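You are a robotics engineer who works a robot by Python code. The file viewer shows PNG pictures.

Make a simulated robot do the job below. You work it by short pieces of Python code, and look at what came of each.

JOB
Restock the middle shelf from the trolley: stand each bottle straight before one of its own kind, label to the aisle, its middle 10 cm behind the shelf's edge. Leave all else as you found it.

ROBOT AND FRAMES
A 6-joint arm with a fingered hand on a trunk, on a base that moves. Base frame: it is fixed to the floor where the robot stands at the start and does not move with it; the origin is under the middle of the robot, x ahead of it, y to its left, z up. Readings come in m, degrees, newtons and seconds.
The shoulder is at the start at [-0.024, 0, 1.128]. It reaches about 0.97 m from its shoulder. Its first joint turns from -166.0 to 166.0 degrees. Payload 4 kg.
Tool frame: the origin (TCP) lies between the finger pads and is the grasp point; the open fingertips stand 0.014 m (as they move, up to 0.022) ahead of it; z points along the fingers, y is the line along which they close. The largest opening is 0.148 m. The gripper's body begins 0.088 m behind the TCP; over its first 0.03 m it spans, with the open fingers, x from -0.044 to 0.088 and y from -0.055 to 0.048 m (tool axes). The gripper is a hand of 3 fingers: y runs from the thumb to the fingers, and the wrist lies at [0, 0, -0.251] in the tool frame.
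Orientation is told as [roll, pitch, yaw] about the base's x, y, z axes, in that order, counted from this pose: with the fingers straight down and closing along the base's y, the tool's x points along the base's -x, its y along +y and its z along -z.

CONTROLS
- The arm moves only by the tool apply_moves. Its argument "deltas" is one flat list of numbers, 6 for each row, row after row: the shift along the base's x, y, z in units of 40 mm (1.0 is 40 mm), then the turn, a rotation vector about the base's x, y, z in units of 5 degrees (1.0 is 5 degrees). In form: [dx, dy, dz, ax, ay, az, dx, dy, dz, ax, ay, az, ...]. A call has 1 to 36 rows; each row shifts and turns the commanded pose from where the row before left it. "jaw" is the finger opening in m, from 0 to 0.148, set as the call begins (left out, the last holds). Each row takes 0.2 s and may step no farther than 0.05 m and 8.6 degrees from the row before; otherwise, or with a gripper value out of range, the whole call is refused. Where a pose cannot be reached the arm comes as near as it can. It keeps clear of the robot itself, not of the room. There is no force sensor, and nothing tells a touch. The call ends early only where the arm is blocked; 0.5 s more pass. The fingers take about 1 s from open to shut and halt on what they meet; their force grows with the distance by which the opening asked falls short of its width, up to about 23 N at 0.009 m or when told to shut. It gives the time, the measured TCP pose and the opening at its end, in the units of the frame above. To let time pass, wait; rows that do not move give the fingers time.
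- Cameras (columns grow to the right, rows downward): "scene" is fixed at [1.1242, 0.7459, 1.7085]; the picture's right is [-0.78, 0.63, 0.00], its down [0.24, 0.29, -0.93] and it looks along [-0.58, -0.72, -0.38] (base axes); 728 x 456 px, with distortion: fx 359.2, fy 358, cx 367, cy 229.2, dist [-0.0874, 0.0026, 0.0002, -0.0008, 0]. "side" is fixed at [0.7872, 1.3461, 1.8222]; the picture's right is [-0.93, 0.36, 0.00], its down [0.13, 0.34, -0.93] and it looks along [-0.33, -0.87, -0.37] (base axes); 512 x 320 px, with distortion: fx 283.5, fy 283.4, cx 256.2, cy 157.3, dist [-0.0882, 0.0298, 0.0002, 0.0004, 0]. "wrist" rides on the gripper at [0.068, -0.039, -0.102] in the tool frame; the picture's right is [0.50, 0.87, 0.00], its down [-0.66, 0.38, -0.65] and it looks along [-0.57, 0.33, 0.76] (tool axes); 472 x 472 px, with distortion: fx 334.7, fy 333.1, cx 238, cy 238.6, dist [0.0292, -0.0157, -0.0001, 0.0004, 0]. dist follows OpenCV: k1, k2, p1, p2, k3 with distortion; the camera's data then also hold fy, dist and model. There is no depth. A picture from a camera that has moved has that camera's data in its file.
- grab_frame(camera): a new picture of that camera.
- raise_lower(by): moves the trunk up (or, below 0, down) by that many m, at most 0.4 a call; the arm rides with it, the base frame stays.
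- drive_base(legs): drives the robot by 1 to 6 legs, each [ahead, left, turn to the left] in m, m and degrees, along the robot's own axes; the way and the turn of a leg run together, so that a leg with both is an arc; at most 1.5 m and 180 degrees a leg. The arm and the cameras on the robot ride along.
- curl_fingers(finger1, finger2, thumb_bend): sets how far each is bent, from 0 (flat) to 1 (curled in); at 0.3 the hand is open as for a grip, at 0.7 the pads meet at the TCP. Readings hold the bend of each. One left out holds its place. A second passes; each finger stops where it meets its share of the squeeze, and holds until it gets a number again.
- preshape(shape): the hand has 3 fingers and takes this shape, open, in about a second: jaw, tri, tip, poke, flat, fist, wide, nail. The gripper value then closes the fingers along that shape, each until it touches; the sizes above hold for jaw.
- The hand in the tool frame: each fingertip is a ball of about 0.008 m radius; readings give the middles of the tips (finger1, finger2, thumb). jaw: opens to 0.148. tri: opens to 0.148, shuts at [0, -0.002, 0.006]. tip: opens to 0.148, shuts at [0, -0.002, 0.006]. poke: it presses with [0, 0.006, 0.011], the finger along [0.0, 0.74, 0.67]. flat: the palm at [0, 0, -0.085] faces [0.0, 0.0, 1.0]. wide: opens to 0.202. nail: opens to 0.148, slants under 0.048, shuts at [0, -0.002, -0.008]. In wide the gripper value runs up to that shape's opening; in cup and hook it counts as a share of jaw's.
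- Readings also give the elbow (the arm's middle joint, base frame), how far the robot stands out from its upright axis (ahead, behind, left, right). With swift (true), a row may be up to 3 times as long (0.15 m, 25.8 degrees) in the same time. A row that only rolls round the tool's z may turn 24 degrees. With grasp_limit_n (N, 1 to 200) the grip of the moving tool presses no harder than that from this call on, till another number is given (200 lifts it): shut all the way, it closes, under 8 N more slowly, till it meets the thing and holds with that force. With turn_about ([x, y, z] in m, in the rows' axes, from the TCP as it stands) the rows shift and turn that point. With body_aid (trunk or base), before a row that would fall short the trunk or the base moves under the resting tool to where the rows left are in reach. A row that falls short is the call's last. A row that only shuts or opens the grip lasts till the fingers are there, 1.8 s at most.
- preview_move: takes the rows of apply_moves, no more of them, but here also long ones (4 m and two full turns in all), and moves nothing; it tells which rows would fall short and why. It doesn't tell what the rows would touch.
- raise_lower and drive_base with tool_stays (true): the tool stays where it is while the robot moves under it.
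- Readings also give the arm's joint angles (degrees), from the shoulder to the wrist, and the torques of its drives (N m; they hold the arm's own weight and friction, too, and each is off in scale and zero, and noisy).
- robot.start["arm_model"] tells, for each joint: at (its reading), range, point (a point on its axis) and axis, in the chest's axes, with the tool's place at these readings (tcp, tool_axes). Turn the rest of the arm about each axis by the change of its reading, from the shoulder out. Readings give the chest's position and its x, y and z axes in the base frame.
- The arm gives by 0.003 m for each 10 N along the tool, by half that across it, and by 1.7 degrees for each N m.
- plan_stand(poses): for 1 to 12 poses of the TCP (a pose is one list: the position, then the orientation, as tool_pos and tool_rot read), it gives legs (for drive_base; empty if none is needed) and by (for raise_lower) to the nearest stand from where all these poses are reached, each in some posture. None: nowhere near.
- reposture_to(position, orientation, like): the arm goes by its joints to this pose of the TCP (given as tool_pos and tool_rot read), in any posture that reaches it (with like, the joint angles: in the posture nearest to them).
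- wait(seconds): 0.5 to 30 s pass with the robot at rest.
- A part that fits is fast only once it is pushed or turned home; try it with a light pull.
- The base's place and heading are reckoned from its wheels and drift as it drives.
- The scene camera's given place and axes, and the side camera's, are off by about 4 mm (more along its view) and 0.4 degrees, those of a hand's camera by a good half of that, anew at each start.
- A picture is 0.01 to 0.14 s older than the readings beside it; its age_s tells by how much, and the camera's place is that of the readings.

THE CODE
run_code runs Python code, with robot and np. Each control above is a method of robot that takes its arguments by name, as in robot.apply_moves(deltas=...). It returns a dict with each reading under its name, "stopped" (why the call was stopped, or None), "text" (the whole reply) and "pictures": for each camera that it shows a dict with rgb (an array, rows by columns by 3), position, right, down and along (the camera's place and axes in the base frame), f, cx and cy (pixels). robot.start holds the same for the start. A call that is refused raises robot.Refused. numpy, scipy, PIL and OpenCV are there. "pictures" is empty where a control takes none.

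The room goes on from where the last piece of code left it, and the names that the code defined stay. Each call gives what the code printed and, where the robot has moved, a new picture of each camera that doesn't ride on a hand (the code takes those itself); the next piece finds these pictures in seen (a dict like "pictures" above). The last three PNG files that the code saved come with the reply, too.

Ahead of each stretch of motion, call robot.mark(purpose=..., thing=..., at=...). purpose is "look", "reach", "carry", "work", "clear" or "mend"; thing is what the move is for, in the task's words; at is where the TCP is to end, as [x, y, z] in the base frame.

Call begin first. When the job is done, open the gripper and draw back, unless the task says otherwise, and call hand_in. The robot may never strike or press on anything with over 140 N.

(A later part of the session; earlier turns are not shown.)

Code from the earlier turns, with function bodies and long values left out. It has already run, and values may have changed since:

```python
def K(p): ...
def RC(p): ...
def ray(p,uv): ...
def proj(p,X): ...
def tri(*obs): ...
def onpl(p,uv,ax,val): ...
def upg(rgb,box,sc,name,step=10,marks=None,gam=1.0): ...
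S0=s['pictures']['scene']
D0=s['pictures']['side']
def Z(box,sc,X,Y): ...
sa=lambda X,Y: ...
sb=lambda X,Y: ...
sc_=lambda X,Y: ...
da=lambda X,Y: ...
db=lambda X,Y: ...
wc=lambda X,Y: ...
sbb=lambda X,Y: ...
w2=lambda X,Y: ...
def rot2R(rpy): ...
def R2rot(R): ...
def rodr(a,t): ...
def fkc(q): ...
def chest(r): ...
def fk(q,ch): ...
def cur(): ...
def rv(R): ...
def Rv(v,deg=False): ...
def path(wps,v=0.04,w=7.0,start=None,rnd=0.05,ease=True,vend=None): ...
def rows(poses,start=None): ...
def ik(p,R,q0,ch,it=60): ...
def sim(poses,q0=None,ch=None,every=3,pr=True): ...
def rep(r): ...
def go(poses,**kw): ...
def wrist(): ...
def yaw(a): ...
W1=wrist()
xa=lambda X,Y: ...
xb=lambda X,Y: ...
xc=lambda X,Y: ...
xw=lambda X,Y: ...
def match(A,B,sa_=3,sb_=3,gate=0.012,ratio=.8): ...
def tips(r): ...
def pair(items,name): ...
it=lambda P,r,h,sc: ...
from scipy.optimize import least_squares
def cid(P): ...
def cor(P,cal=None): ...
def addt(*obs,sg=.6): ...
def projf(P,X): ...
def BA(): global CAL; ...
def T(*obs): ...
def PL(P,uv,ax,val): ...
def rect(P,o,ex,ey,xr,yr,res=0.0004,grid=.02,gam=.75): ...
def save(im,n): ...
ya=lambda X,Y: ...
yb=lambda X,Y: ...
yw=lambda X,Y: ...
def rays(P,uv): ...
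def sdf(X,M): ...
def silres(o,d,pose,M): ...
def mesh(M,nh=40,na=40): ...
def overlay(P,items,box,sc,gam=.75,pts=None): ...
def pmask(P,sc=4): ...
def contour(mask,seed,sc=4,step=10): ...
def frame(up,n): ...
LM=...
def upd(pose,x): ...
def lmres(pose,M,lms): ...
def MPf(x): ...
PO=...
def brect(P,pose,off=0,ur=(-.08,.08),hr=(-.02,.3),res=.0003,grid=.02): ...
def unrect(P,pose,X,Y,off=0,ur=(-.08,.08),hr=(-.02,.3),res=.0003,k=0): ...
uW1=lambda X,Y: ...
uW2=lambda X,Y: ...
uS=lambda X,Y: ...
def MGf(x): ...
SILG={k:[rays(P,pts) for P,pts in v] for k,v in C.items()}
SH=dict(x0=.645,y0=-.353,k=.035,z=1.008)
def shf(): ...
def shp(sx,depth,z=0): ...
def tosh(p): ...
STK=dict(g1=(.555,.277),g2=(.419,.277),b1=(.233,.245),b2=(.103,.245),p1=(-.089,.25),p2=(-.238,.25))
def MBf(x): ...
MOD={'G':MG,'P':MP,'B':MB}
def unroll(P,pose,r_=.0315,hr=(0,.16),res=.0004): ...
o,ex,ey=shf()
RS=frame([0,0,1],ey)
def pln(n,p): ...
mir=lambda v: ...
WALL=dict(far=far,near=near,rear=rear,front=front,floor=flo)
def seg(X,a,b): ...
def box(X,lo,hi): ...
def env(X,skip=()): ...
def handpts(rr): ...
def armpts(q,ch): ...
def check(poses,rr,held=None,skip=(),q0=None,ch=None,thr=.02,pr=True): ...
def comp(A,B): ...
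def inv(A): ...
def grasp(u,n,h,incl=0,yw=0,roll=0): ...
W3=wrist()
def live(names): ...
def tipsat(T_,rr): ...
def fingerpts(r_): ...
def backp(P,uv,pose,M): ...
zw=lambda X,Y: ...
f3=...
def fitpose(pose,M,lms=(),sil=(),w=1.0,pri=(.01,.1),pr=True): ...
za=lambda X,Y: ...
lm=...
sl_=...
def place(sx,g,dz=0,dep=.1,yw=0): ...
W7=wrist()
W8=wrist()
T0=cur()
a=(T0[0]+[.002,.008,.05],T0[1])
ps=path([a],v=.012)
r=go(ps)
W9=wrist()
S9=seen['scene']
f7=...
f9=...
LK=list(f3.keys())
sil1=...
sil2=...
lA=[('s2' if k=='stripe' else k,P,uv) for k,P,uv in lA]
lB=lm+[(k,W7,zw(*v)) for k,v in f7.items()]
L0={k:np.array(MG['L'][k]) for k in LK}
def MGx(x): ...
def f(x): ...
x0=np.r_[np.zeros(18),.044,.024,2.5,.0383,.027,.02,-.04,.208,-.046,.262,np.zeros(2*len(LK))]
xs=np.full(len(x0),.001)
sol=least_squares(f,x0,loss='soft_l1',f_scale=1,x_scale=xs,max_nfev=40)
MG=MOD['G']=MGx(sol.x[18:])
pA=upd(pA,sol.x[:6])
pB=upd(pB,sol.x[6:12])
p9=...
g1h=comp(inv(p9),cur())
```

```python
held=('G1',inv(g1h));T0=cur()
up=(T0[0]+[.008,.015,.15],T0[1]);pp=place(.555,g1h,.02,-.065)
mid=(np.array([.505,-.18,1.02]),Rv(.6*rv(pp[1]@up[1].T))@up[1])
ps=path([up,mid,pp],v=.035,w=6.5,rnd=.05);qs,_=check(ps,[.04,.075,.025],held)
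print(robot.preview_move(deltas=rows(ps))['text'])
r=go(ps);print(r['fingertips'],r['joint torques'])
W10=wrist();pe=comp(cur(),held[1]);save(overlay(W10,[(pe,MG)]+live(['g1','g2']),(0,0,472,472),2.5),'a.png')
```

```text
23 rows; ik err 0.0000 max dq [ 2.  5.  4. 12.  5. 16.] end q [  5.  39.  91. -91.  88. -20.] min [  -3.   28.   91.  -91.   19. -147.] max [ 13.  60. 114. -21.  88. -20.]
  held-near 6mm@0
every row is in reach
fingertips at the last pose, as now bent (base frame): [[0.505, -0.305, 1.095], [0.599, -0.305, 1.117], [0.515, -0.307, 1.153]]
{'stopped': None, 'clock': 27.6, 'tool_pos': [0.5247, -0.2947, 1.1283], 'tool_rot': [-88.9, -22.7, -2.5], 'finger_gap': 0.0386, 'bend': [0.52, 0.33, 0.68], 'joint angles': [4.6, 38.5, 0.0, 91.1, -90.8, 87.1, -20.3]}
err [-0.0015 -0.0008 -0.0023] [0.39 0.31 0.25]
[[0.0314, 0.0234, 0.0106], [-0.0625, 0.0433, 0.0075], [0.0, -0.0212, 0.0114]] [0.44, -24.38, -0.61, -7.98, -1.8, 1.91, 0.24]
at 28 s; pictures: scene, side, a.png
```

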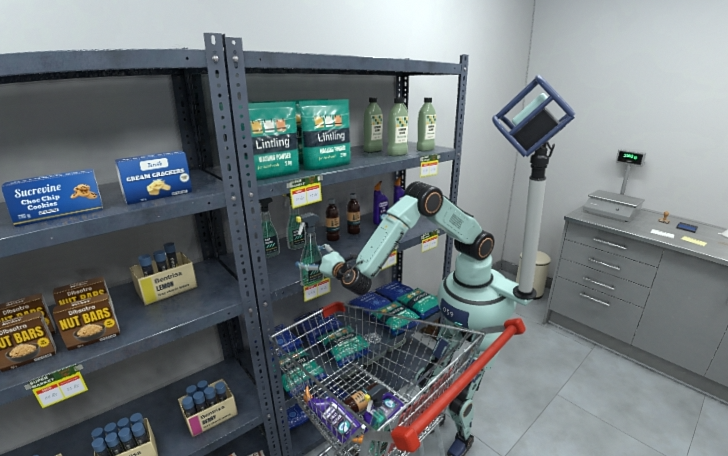

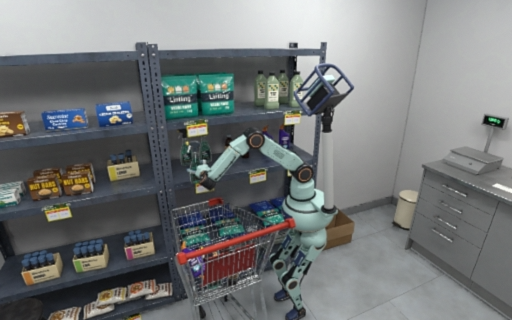

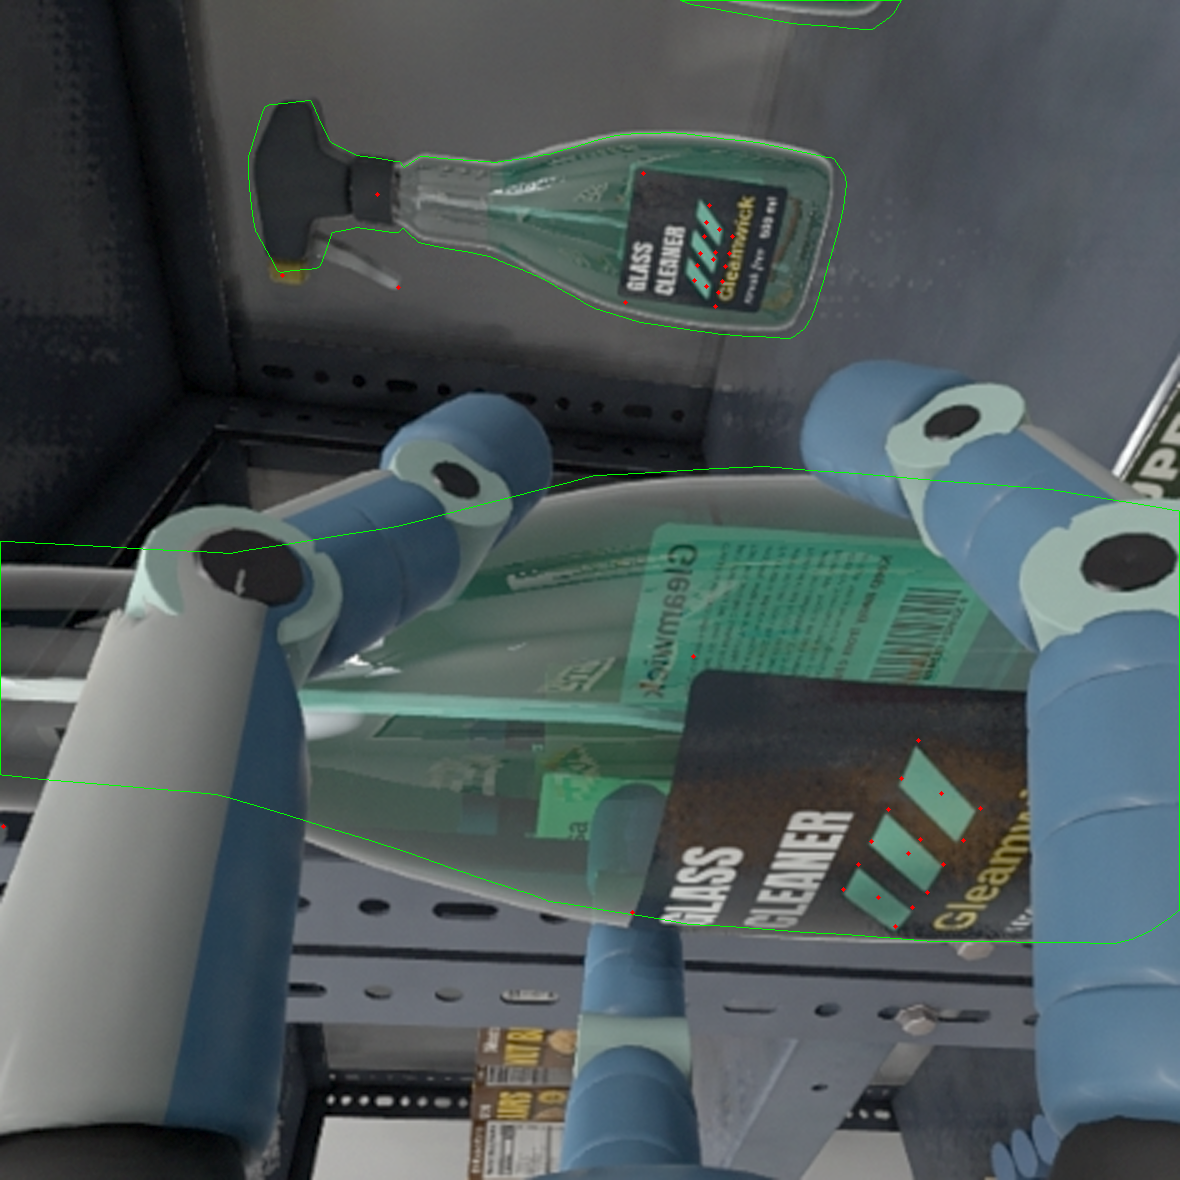

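```python
S10=seen['scene'];D10=seen['side']
f10=dict(s1a=(917,745),s1b=(977,810),s1c=(958,842),s1d=(899,783),s2a=(886,813),s2b=(941,864),s2c=(924,891),s2d=(868,845),s3a=(857,868),s3b=(911,910),s3c=(895,930),s3d=(842,893),tr=(697,673))
p10=fitpose(pe,MG,[(k,W10,zw(*v)) for k,v in f10.items()],[(W10,[zw(*p) for p in((550,493),(650,480),(780,476),(310,840),(400,875),(500,903),(620,925),(850,938),(980,940),(40,567),(120,570),(30,810))],1)],w=2)
print(p10,tosh(p10[0]))
upg(W10['rgb'],(90,20,360,150),5,'a.png',gam=.7)
save(np.hstack([overlay(S10,[(p10,MG)],(285,200,345,300),9),overlay(D10,[(p10,MG)],(170,130,230,205),12)]),'b.png')
save(np.hstack([rect(P,shp(0,0),-ex,[0,0,1],(-.82,-.45),(-.12,.16),.0005) for P in (W10,S10)]),'c.png')
```

```text
shift [ 0.0016 -0.0028  0.0008] turn [-2.5 -0.3  0.3] rms 0.39
(array([ 0.5519, -0.2939,  1.0244]), array([[-0.999 ,  0.0442,  0.0003],
       [-0.0442, -0.9984,  0.0359],
       [ 0.0019,  0.0358,  0.9994]])) [ 0.5544 -0.0623  0.0184]
at 28 s; pictures: a.png, b.png, c.png
```

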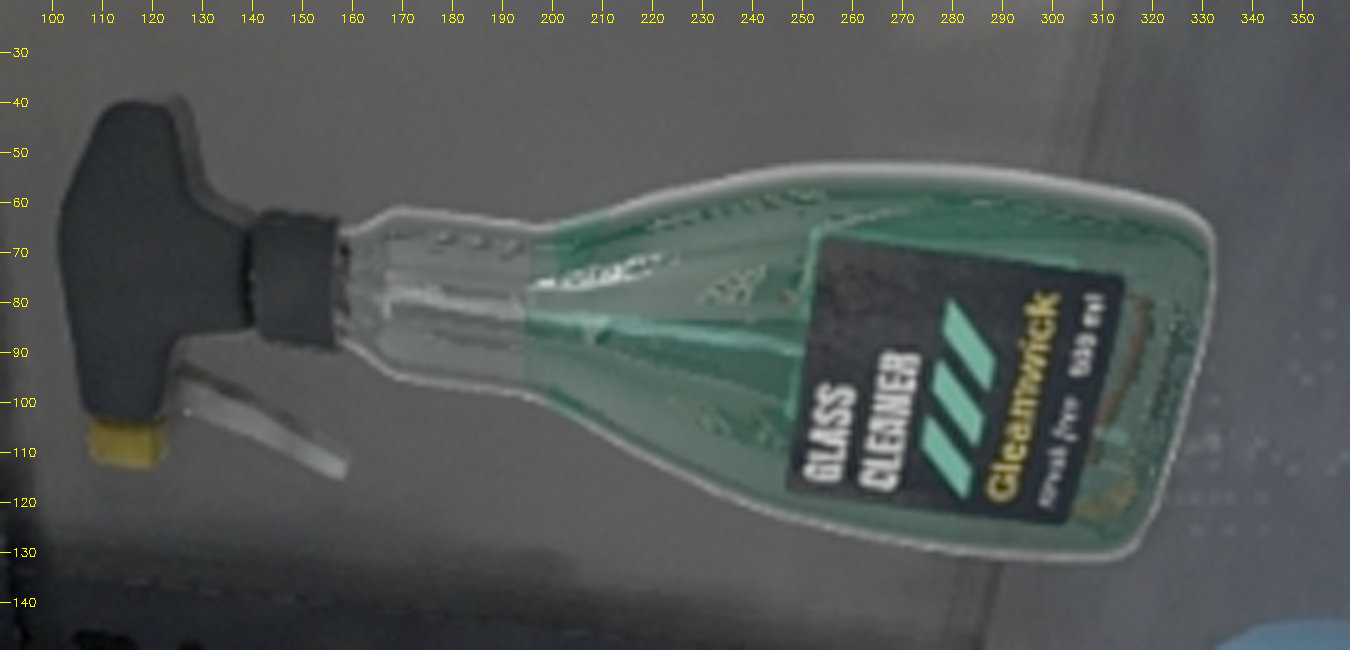

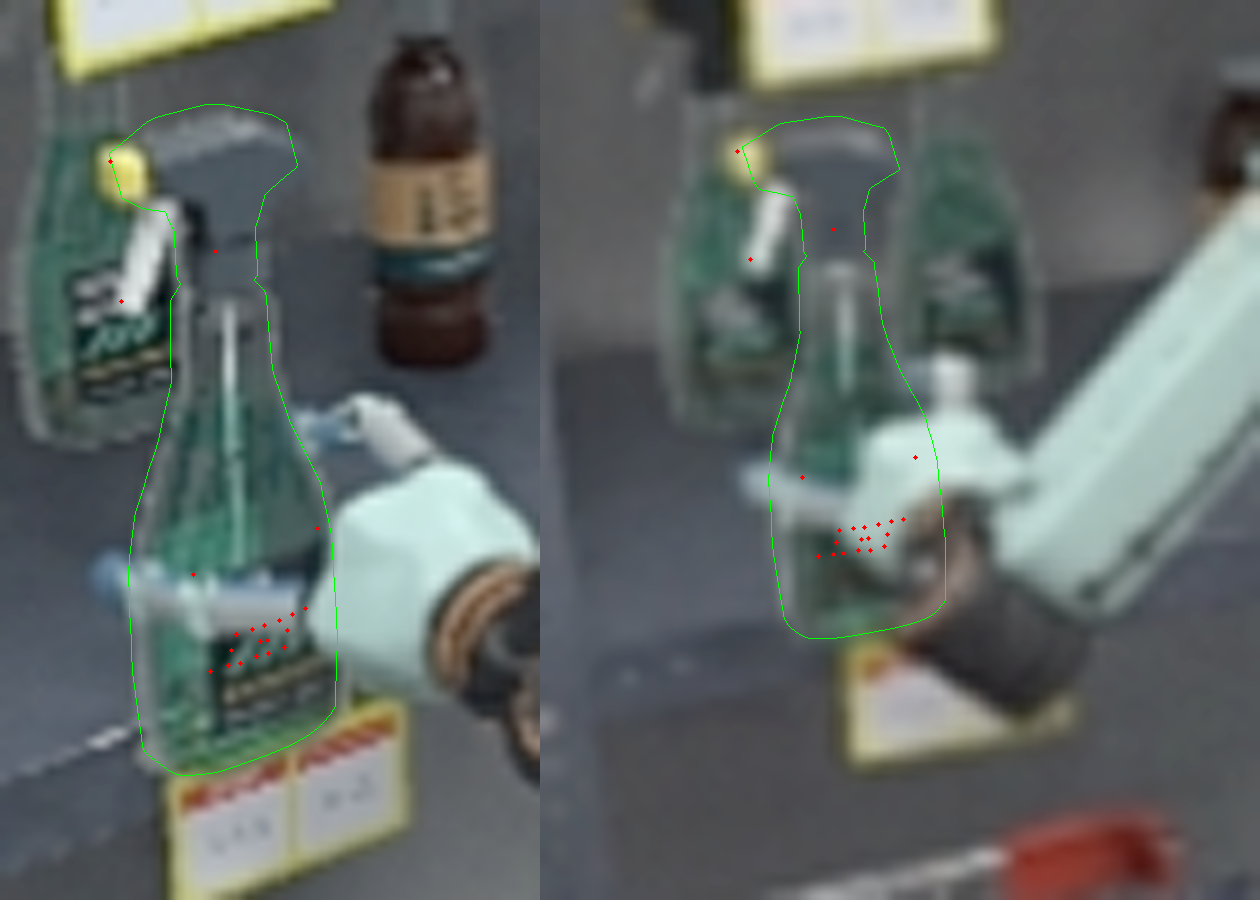

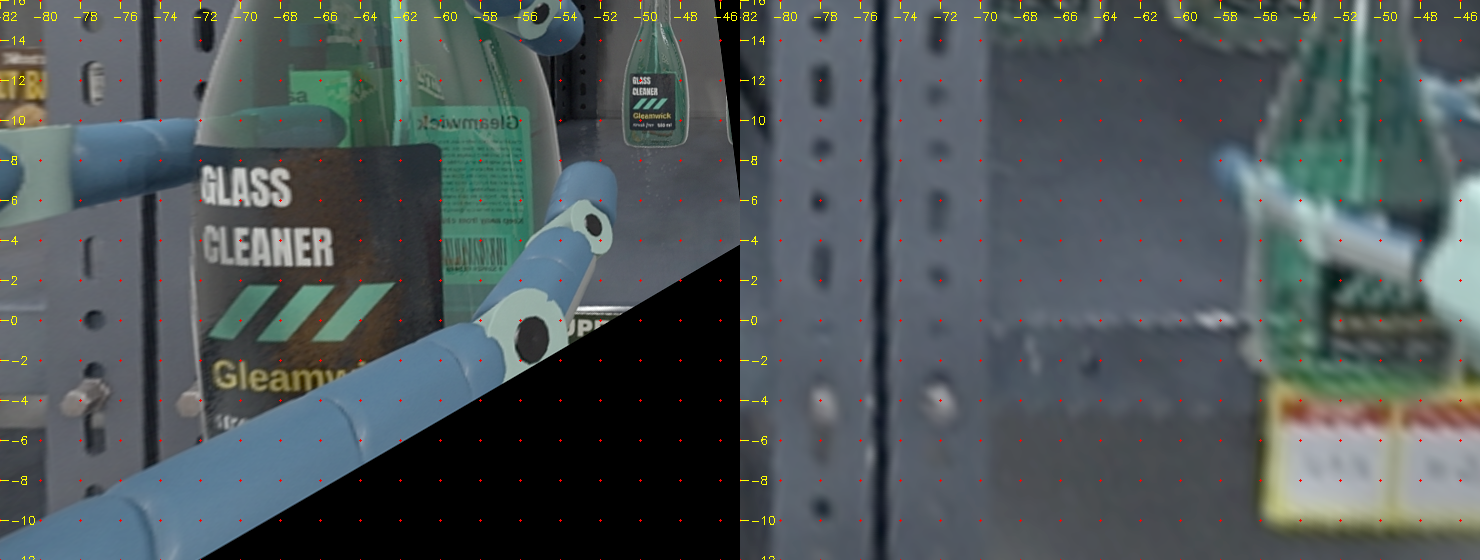

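```python
va=lambda X,Y:Z((90,20),5,X,Y)
cs=[va(*p) for p in((58,235),(75,165),(120,100),(290,210),(300,347),(400,205),(400,380),(540,224),(540,400),(700,178),(700,490),(850,160),(850,543),(1000,166),(1000,561),(1150,196),(1110,560),(1216,250),(1200,370),(1170,490))]
lms=[('s1a',W10,va(950,300)),('s1b',W10,va(998,358)),('s3c',W10,va(966,499)),('s3d',W10,va(920,447)),('tr',W10,va(822,240)),('tl',W10,va(787,488)),('trig',W10,va(345,468)),('collar',W10,va(295,279))]
lms+=[('collar',S0,sa(133,350)),('collar',D0,da(200,205))]*3
q=fitpose(PO['g1'],MG,lms,[(W10,cs,1)],pri=(.02,.02));print(tosh(q[0]),q[1])
save(overlay(W10,[(q,MG)],(90,20,360,150),5),'a.png')
print('noz',backp(W10,va(125,445),q,MG),[ (lambda O,d:((O+d*(((q[0]-O)@q[1][:,1])/(d@q[1][:,1])))-q[0])@q[1])(*ray(cor(W10),va(*p))) for p in((125,445),(58,235),(1200,370))])
print('bolt',T((S0,sa(137,1205)),(W1,xc(741,602))),T((S0,sa(137,1205)),(W1,xc(741,602)),(W10,zw(972,948))))
upg(W10['rgb'],(400,120,472,220),8,'b.png',gam=.8)
```

```text
shift [-0.0004 -0.0078  0.003 ] turn [-0.9 -0.2 -0. ] rms 1.82
[0.5543 0.2847 0.003 ] [[-0.9994  0.0348 -0.0029]
 [-0.0348 -0.9993  0.0158]
 [-0.0024  0.0159  0.9999]]
noz [ 0.0925 -0.4304  0.1477] [array([-0.0446,  0.    ,  0.2638]), array([0.0024, 0.    , 0.2749]), array([ 0.0067,  0.    , -0.0057])]
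bolt (array([ 0.7219, -0.345 ,  0.9687]), [0.0009, 0.0009]) (array([ 0.7218, -0.3474,  0.9676]), [0.0008, 0.0021, 0.0015])
at 28 s; pictures: a.png, b.png
```

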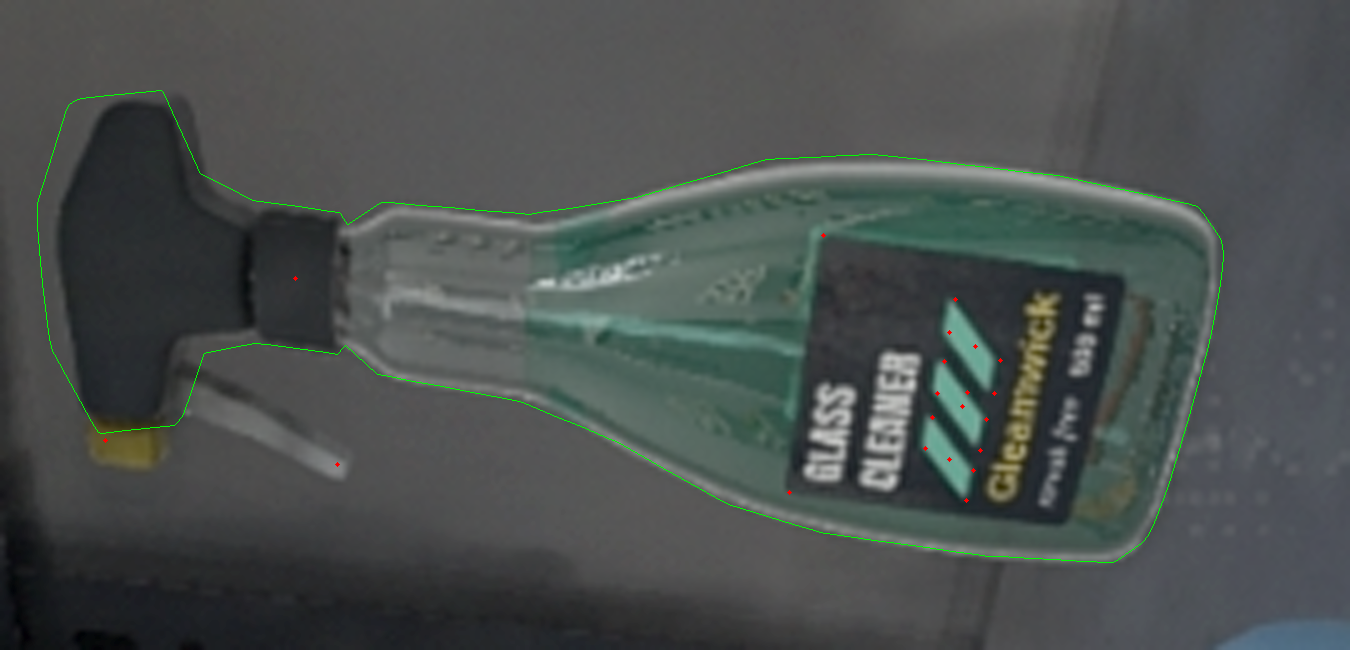

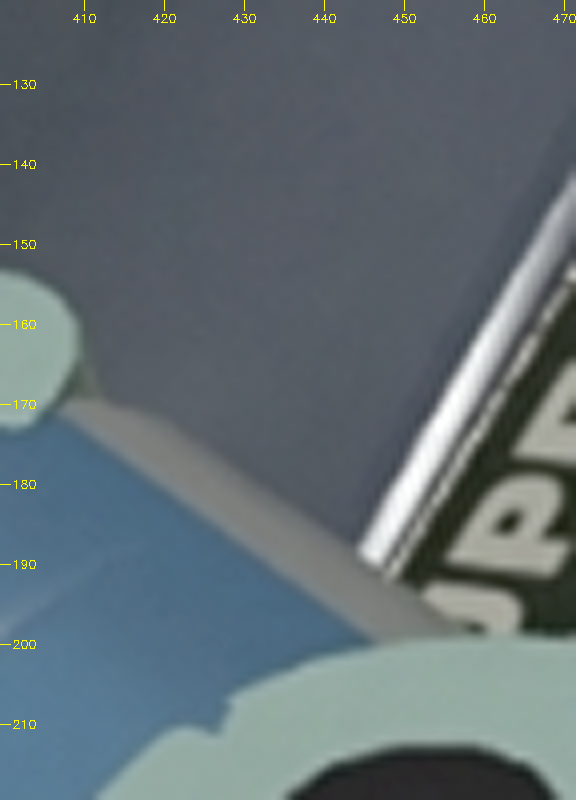

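```python
SH['z']=1.008;SH['y0']=-.355
MG['h']=list(MG['h']);MG['h'][-2]=.265;MG['h'][-1]=.273;MG['L']['noz']=[-.0445,0,.262]
STK['g1']=(.5545,.282);STK['g2']=(.419,.28)
for k,(sx,dp) in STK.items(): PO[k]=(shp(sx,dp),RS)
g1h=comp(inv(p10),cur());held=('G1',inv(g1h))
ps=path([place(.5545,g1h,.011,-.04),place(.5545,g1h,.010,.1),place(.5545,g1h,-.0005,.1)],v=.022,rnd=.008,vend=5);qs,_=check(ps,[.04,.075,.025],held)
print(np.array([tosh(comp(p,held[1])[0]) for p in ps]))
r=go(ps);print(r['fingertips'],r['joint torques'])
W11=wrist();pe=comp(cur(),held[1]);print(tosh(pe[0]));save(overlay(W11,[(pe,MG)]+live(['g1','g2']),(0,0,472,472),2.5),'a.png')
```

```text
11 rows; ik err 0.0000 max dq [2. 1. 2. 1. 2. 1.] end q [ 21.  45.  79. -98.  73. -24.] min [  6.  39.  79. -98.  73. -25.] max [ 21.  45.  91. -91.  86. -20.]
  held-shelf -0mm@10; held-tag 11mm@3
[[ 0.5545 -0.0561  0.0146]
 [ 0.5545 -0.0393  0.0114]
 [ 0.5545 -0.0186  0.0108]
 [ 0.5545  0.0024  0.0107]
 [ 0.5545  0.0234  0.0105]
 [ 0.5545  0.0445  0.0104]
 [ 0.5545  0.0655  0.0102]
 [ 0.5545  0.0823  0.0101]
 [ 0.5545  0.0948  0.0096]
 [ 0.5545  0.1     0.0037]
 [ 0.5545  0.1    -0.0005]]
{'stopped': None, 'clock': 30.1, 'tool_pos': [0.5294, -0.4629, 1.1129], 'tool_rot': [-87.0, -23.0, -3.8], 'finger_gap': 0.0383, 'bend': [0.52, 0.33, 0.68], 'joint angles': [20.8, 45.5, 0.0, 79.0, -98.2, 73.0, -24.3]}
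err [-0.001  -0.0005  0.0016] [-0.33 -0.36 -0.04]
[[0.0314, 0.0234, 0.0106], [-0.0625, 0.0433, 0.0075], [-0.0005, -0.0204, 0.0116]] [0.98, -24.07, -0.48, -7.38, -0.95, 1.28, 0.17]
[0.5542 0.1011 0.0013]
at 30 s; pictures: scene, side, a.png
```

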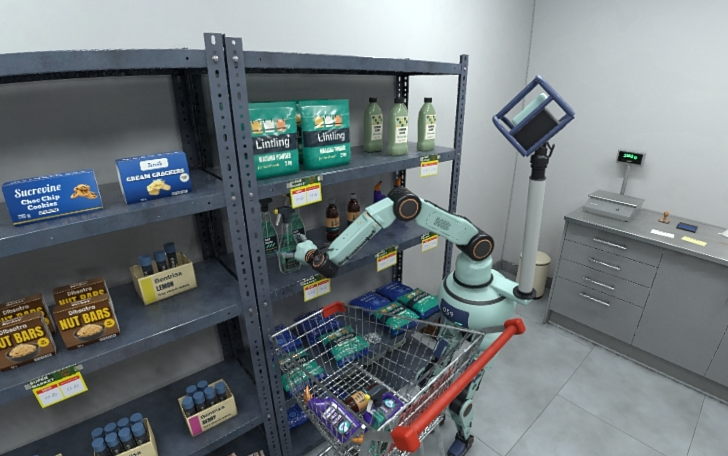

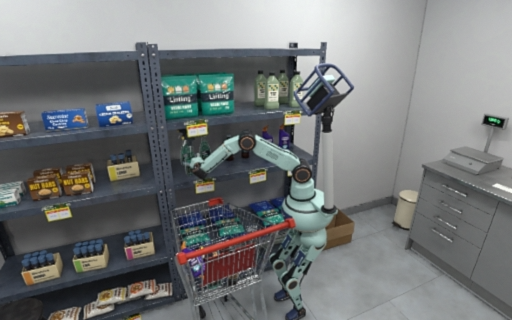

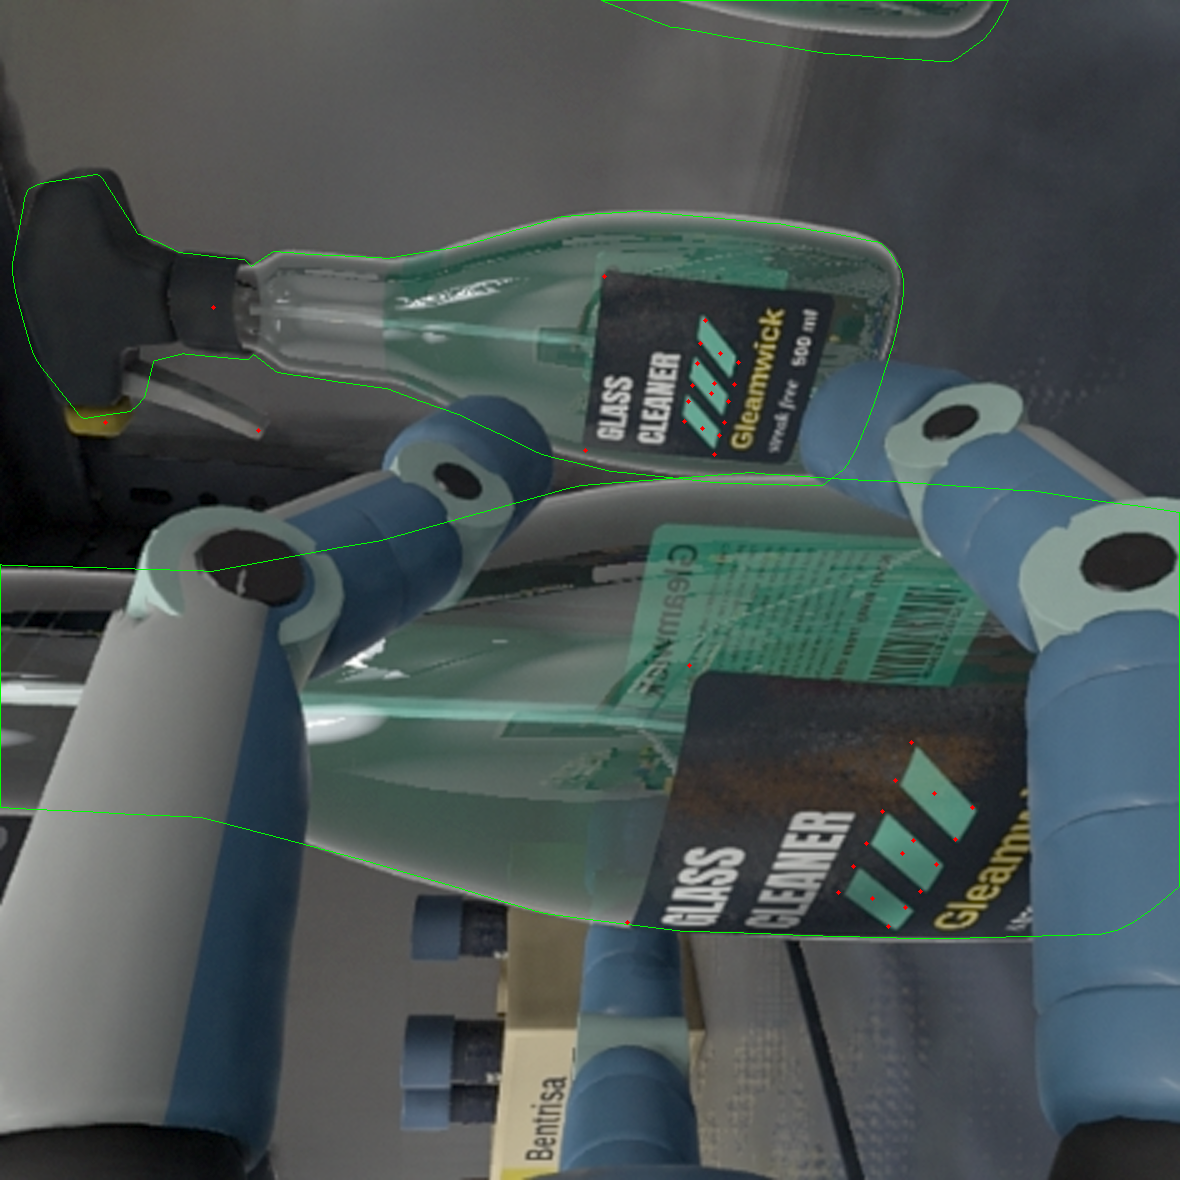

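```python
T0=cur()
r=go([(T0[0]+[0,0,-.003],T0[1])]);print(r['fingertips'],r['joint torques'])
robot.mark(purpose='clear',thing='glass cleaner spray bottle',at=(T0[0]+[0,.13,.01]).tolist())
r=rep(robot.curl_fingers(finger1=.33,finger2=.22,thumb_bend=.35));print(r['fingertips'],r['joint torques'])
W12=wrist();save(overlay(W12,[((shp(.5545,.1),RS),MG)]+live(['g1','g2']),(0,0,472,472),2.5),'a.png')
```

```text
{'stopped': None, 'clock': 30.5, 'tool_pos': [0.5304, -0.4635, 1.1114], 'tool_rot': [-87.0, -23.2, -3.7], 'finger_gap': 0.0378, 'bend': [0.53, 0.33, 0.68], 'joint angles': [20.8, 45.7, 0.0, 78.8, -98.3, 73.0, -24.1]}
err [ 0.001  -0.0006  0.0015] [-0.01 -0.2   0.1 ]
[[0.0297, 0.0222, 0.0113], [-0.064, 0.0418, 0.0073], [-0.0003, -0.0206, 0.011]] [0.93, -21.24, -0.4, -5.23, -0.07, 0.34, 0.14]
{'stopped': None, 'clock': 31.8, 'tool_pos': [0.5302, -0.464, 1.1088], 'tool_rot': [-86.9, -23.3, -3.8], 'finger_gap': 0.1144, 'bend': [0.33, 0.22, 0.34], 'joint angles': [20.8, 45.8, 0.0, 79.0, -98.2, 72.9, -23.8]}
[[0.0661, 0.0389, 0.0055], [-0.079, 0.0461, 0.0025], [-0.0003, -0.0723, 0.0065]] [1.14, -22.76, -0.43, -6.49, -0.74, 0.79, 0.04]
at 32 s; pictures: scene, side, a.png
```

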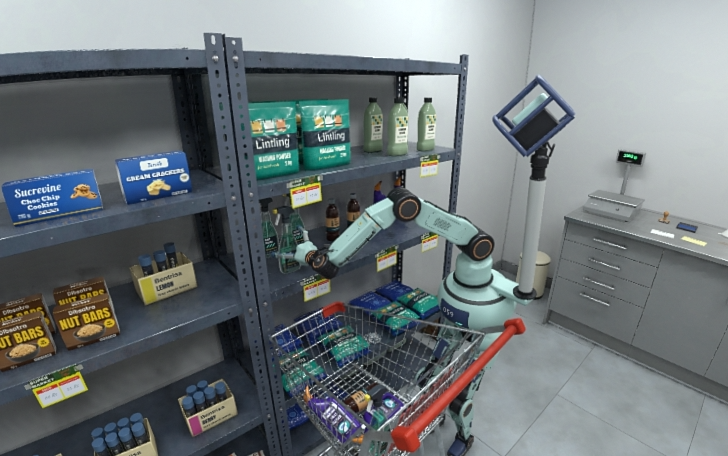

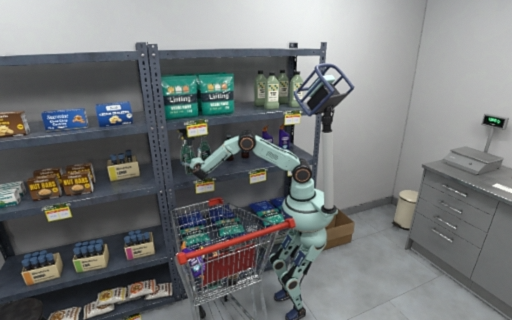

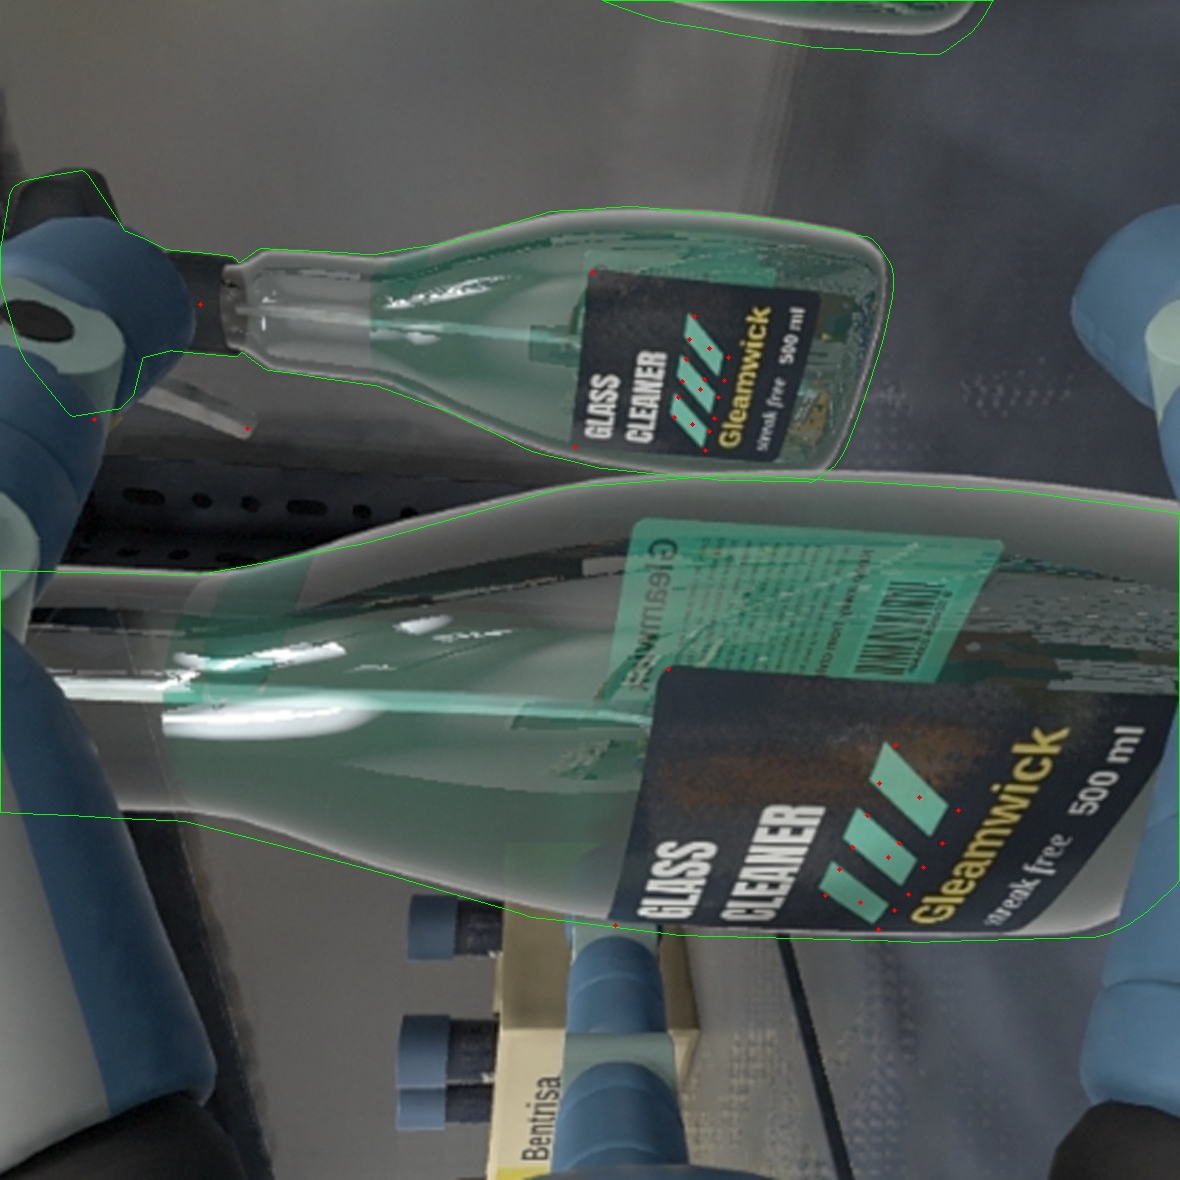

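```python
SH['z']=1.009
PO['G1']=(shp(.5545,.1),RS)
def topgrasp(u,n,h,az):
    # tool z down the bottle's axis; az: angle of the tool's y from the label normal
    R=np.c_[[1,0,0],[0,-1,0],[0,0,-1]].astype(float);return np.array([u,-n,h]),Rv([0,0,az],True)@R
g=topgrasp(-.004,.007,.256,0);Tg=comp(PO['G2'],g);print(Tg[0],R2rot(Tg[1]))
T0=cur();back=(T0[0]-T0[1][:,2]*.13+[0,0,.008],T0[1]);pre=(Tg[0]-Tg[1][:,2]*.1,Tg[1])
mid=(np.array([.55,-.08,1.06]),Rv(.55*rv(pre[1]@back[1].T))@back[1])
ps=path([back,mid,pre],rnd=.04);qs,_=check(ps,[.077,.091,.072])
robot.mark(purpose='clear',thing='glass cleaner spray bottle',at=back[0].tolist())
r=go(ps[:5]) if False else None
robot.mark(purpose='reach',thing='glass cleaner spray bottle standing in the trolley',at=Tg[0].tolist())
r=go(ps)
W13=wrist();save(overlay(W13,live(['G2','B2','P1','P2']),(0,0,472,472),2.5),'a.png')
```

```text
[0.5812 0.1276 0.8195] [3.0942 0.1813 2.7481]
19 rows; ik err 0.0000 max dq [4. 3. 2. 7. 3. 5.] end q [-10.  43.  75.   2.  54. -84.] min [-10.  28.  75. -98.  54. -84.] max [ 19.  45.  90.   2.  81. -22.]
  f1-G1 11mm@0; f0-G1 20mm@0
{'stopped': None, 'clock': 36.1, 'tool_pos': [0.5823, 0.1221, 0.9214], 'tool_rot': [3.1, 0.1, 2.9], 'finger_gap': 0.1146, 'bend': [0.33, 0.22, 0.33], 'joint angles': [-10.4, 42.9, 0.0, 74.7, 2.2, 54.9, -83.9]}
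err [ 0.0005 -0.0001  0.0021] [ 0.01 -0.08  0.15]
at 36 s; pictures: scene, side, a.png
```

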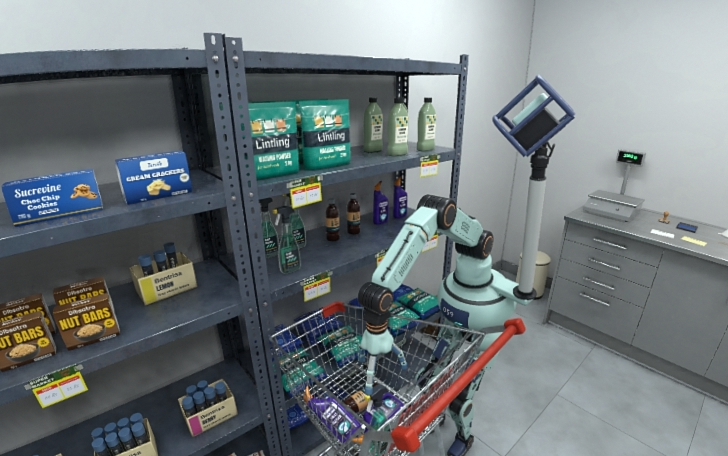

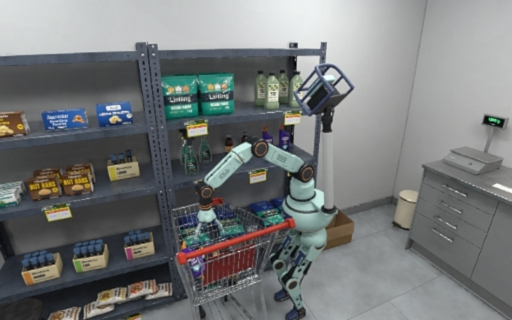

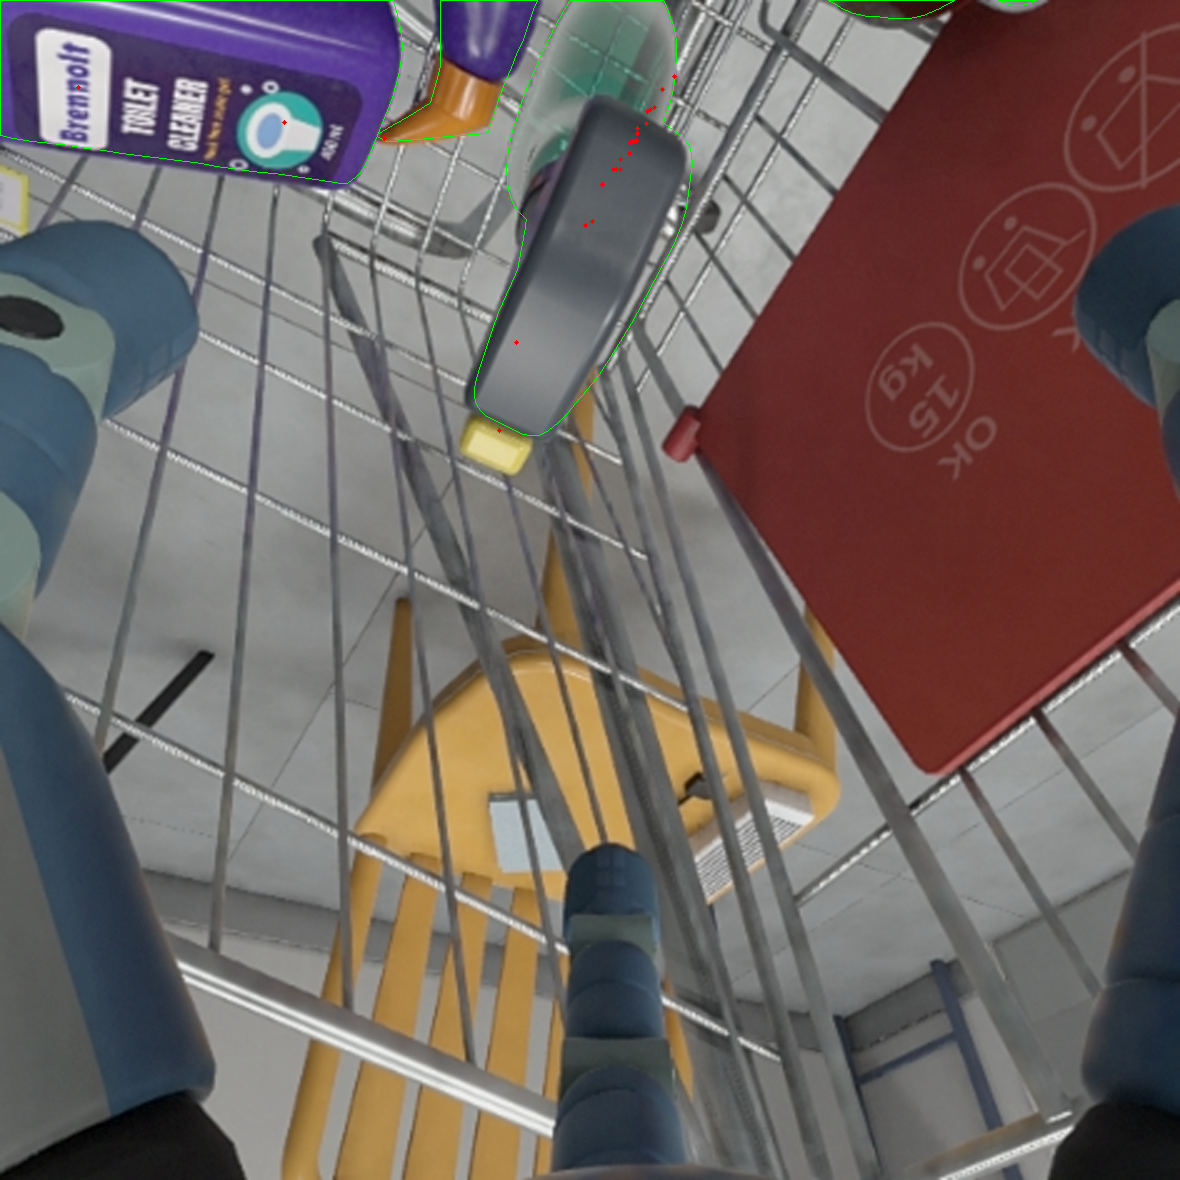

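```python
g=topgrasp(-.003,.0065,.254,0);Tg=comp(PO['G2'],g)
ps=path([Tg],v=.025);qs,_=check(ps,.05)
r=go(ps,jaw=.09)
r=rep(robot.apply_moves(deltas=[0]*6,jaw=0.0));print(r['fingertips'],r['joint torques'])
W14=wrist();save(overlay(W14,live(['G2','P1','P2']),(0,0,472,472),2.5),'a.png')
```

```text
6 rows; ik err 0.0000 max dq [0. 2. 0. 0. 2. 0.] end q [-11.  53.  75.   2.  45. -84.] min [-11.  44.  75.   2.  45. -84.] max [-10.  53.  76.   2.  53. -84.]
  
{'stopped': None, 'clock': 37.7, 'tool_pos': [0.5808, 0.1275, 0.817], 'tool_rot': [3.1, 0.1, 2.9], 'finger_gap': 0.0906, 'bend': [0.46, 0.46, 0.45], 'joint angles': [-10.6, 52.7, 0.0, 74.5, 2.6, 45.3, -84.2]}
err [ 0.0005  0.0003 -0.0005] [ 0.01 -0.08  0.15]
{'stopped': None, 'clock': 40.0, 'tool_pos': [0.5809, 0.1274, 0.8171], 'tool_rot': [3.1, 0.0, 2.9], 'finger_gap': 0.034, 'bend': [0.61, 0.62, 0.6], 'joint angles': [-10.6, 52.6, 0.0, 74.5, 2.6, 45.3, -84.2]}
[[0.0212, 0.012, 0.0061], [-0.0191, 0.0118, 0.0069], [0.0002, -0.0277, 0.0063]] [-0.42, -23.16, -0.3, -5.98, 0.08, 0.18, 0.07]
at 40 s; pictures: scene, side, a.png
```

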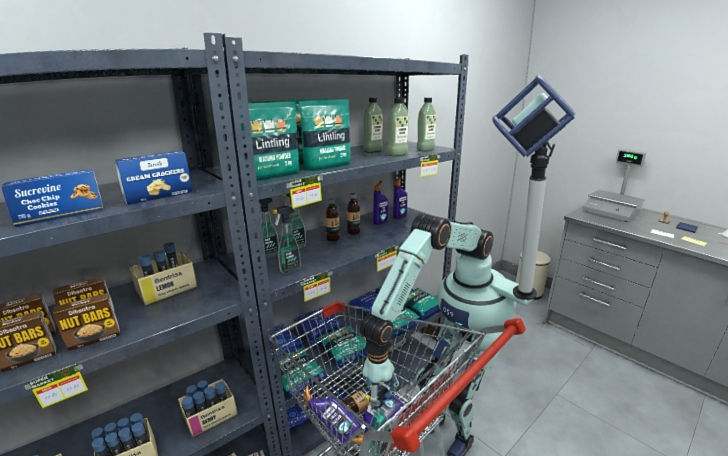

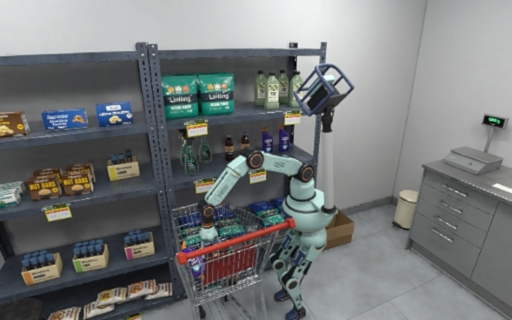

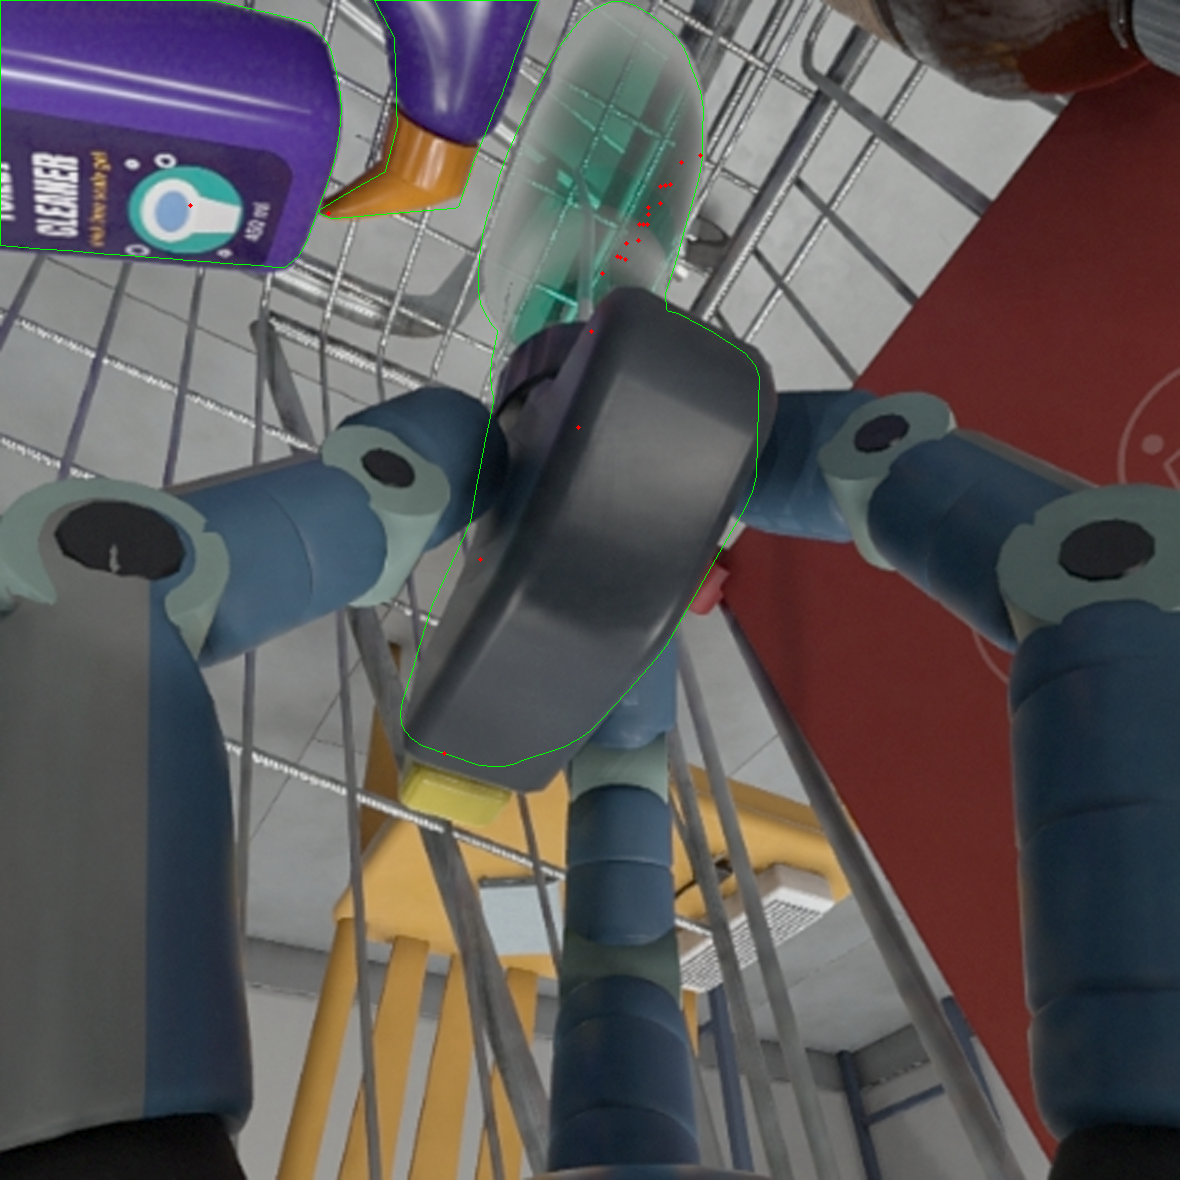

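```python
g2h=comp(inv(PO['G2']),cur());held=('G2',inv(g2h))
nf=WALL['floor'][0]
def floorz(x,y): n,p=WALL['floor'];return p[2]-(n[0]*(x-p[0])+n[1]*(y-p[1]))/n[2]
BD=(np.array([.515,-.165,floorz(.515,-.165)]),frame(nf,[-.08,1,0]));print(BD)
T0=cur();Td=comp(BD,g2h)
a=(T0[0]+[-.005,-.005,.11],T0[1]);b=(Td[0]+[0,0,.085],Td[1]);c=(Td[0]+[0,0,.022],Td[1])
m=((a[0]+b[0])/2+[-.02,0,.005],Rv(.5*rv(b[1]@a[1].T))@a[1])
ps=path([a,m,b,c],v=.028,rnd=.025);qs,_=check(ps,.025,held)
robot.mark(purpose='carry',thing='glass cleaner spray bottle, to free floor in the trolley for a side grip',at=Td[0].tolist())
r=go(ps);print(r['fingertips'],r['joint torques'])
W15=wrist();pe=comp(cur(),held[1]);save(overlay(W15,[(pe,MG)]+live(['P2']),(0,0,472,472),2.5),'a.png')
S15=robot.grab_frame(camera='scene')['pictures']['scene'];D15=robot.grab_frame(camera='side')['pictures']['side']
save(np.hstack([overlay(S15,[(pe,MG)],(315,305,385,400),10),overlay(D15,[(pe,MG)],(180,192,240,268),12.5)]),'b.png')
```

```text
(array([ 0.515, -0.165,  0.588]), array([[-0.9968,  0.0789, -0.0119],
       [-0.0797, -0.9908,  0.1093],
       [-0.0032,  0.1099,  0.9939]]))
17 rows; ik err 0.0000 max dq [2. 3. 4. 1. 3. 2.] end q [  11.   40.   95.   -8.   37. -100.] min [ -11.   32.   75.   -8.   37. -100.] max [ 11.  51.  95.   2.  53. -84.]
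  held-P1 10mm@0; held-floor 15mm@0
{'stopped': None, 'clock': 43.8, 'tool_pos': [0.5139, -0.1289, 0.8612], 'tool_rot': [-6.3, -0.1, 4.6], 'finger_gap': 0.0002, 'bend': [0.71, 0.71, 0.7], 'joint angles': [10.9, 39.6, 0.0, 94.4, -7.7, 37.3, -99.3]}
err [-0.0012  0.0014 -0.0001] [-0.01  0.24 -0.15]
[[0.005, 0.0032, 0.0058], [-0.0051, 0.0033, 0.0064], [0.0002, -0.006, 0.005]] [1.08, -20.33, -0.43, -5.58, -0.16, -0.05, 0.01]
at 44 s; pictures: scene, side, a.png, b.png
```

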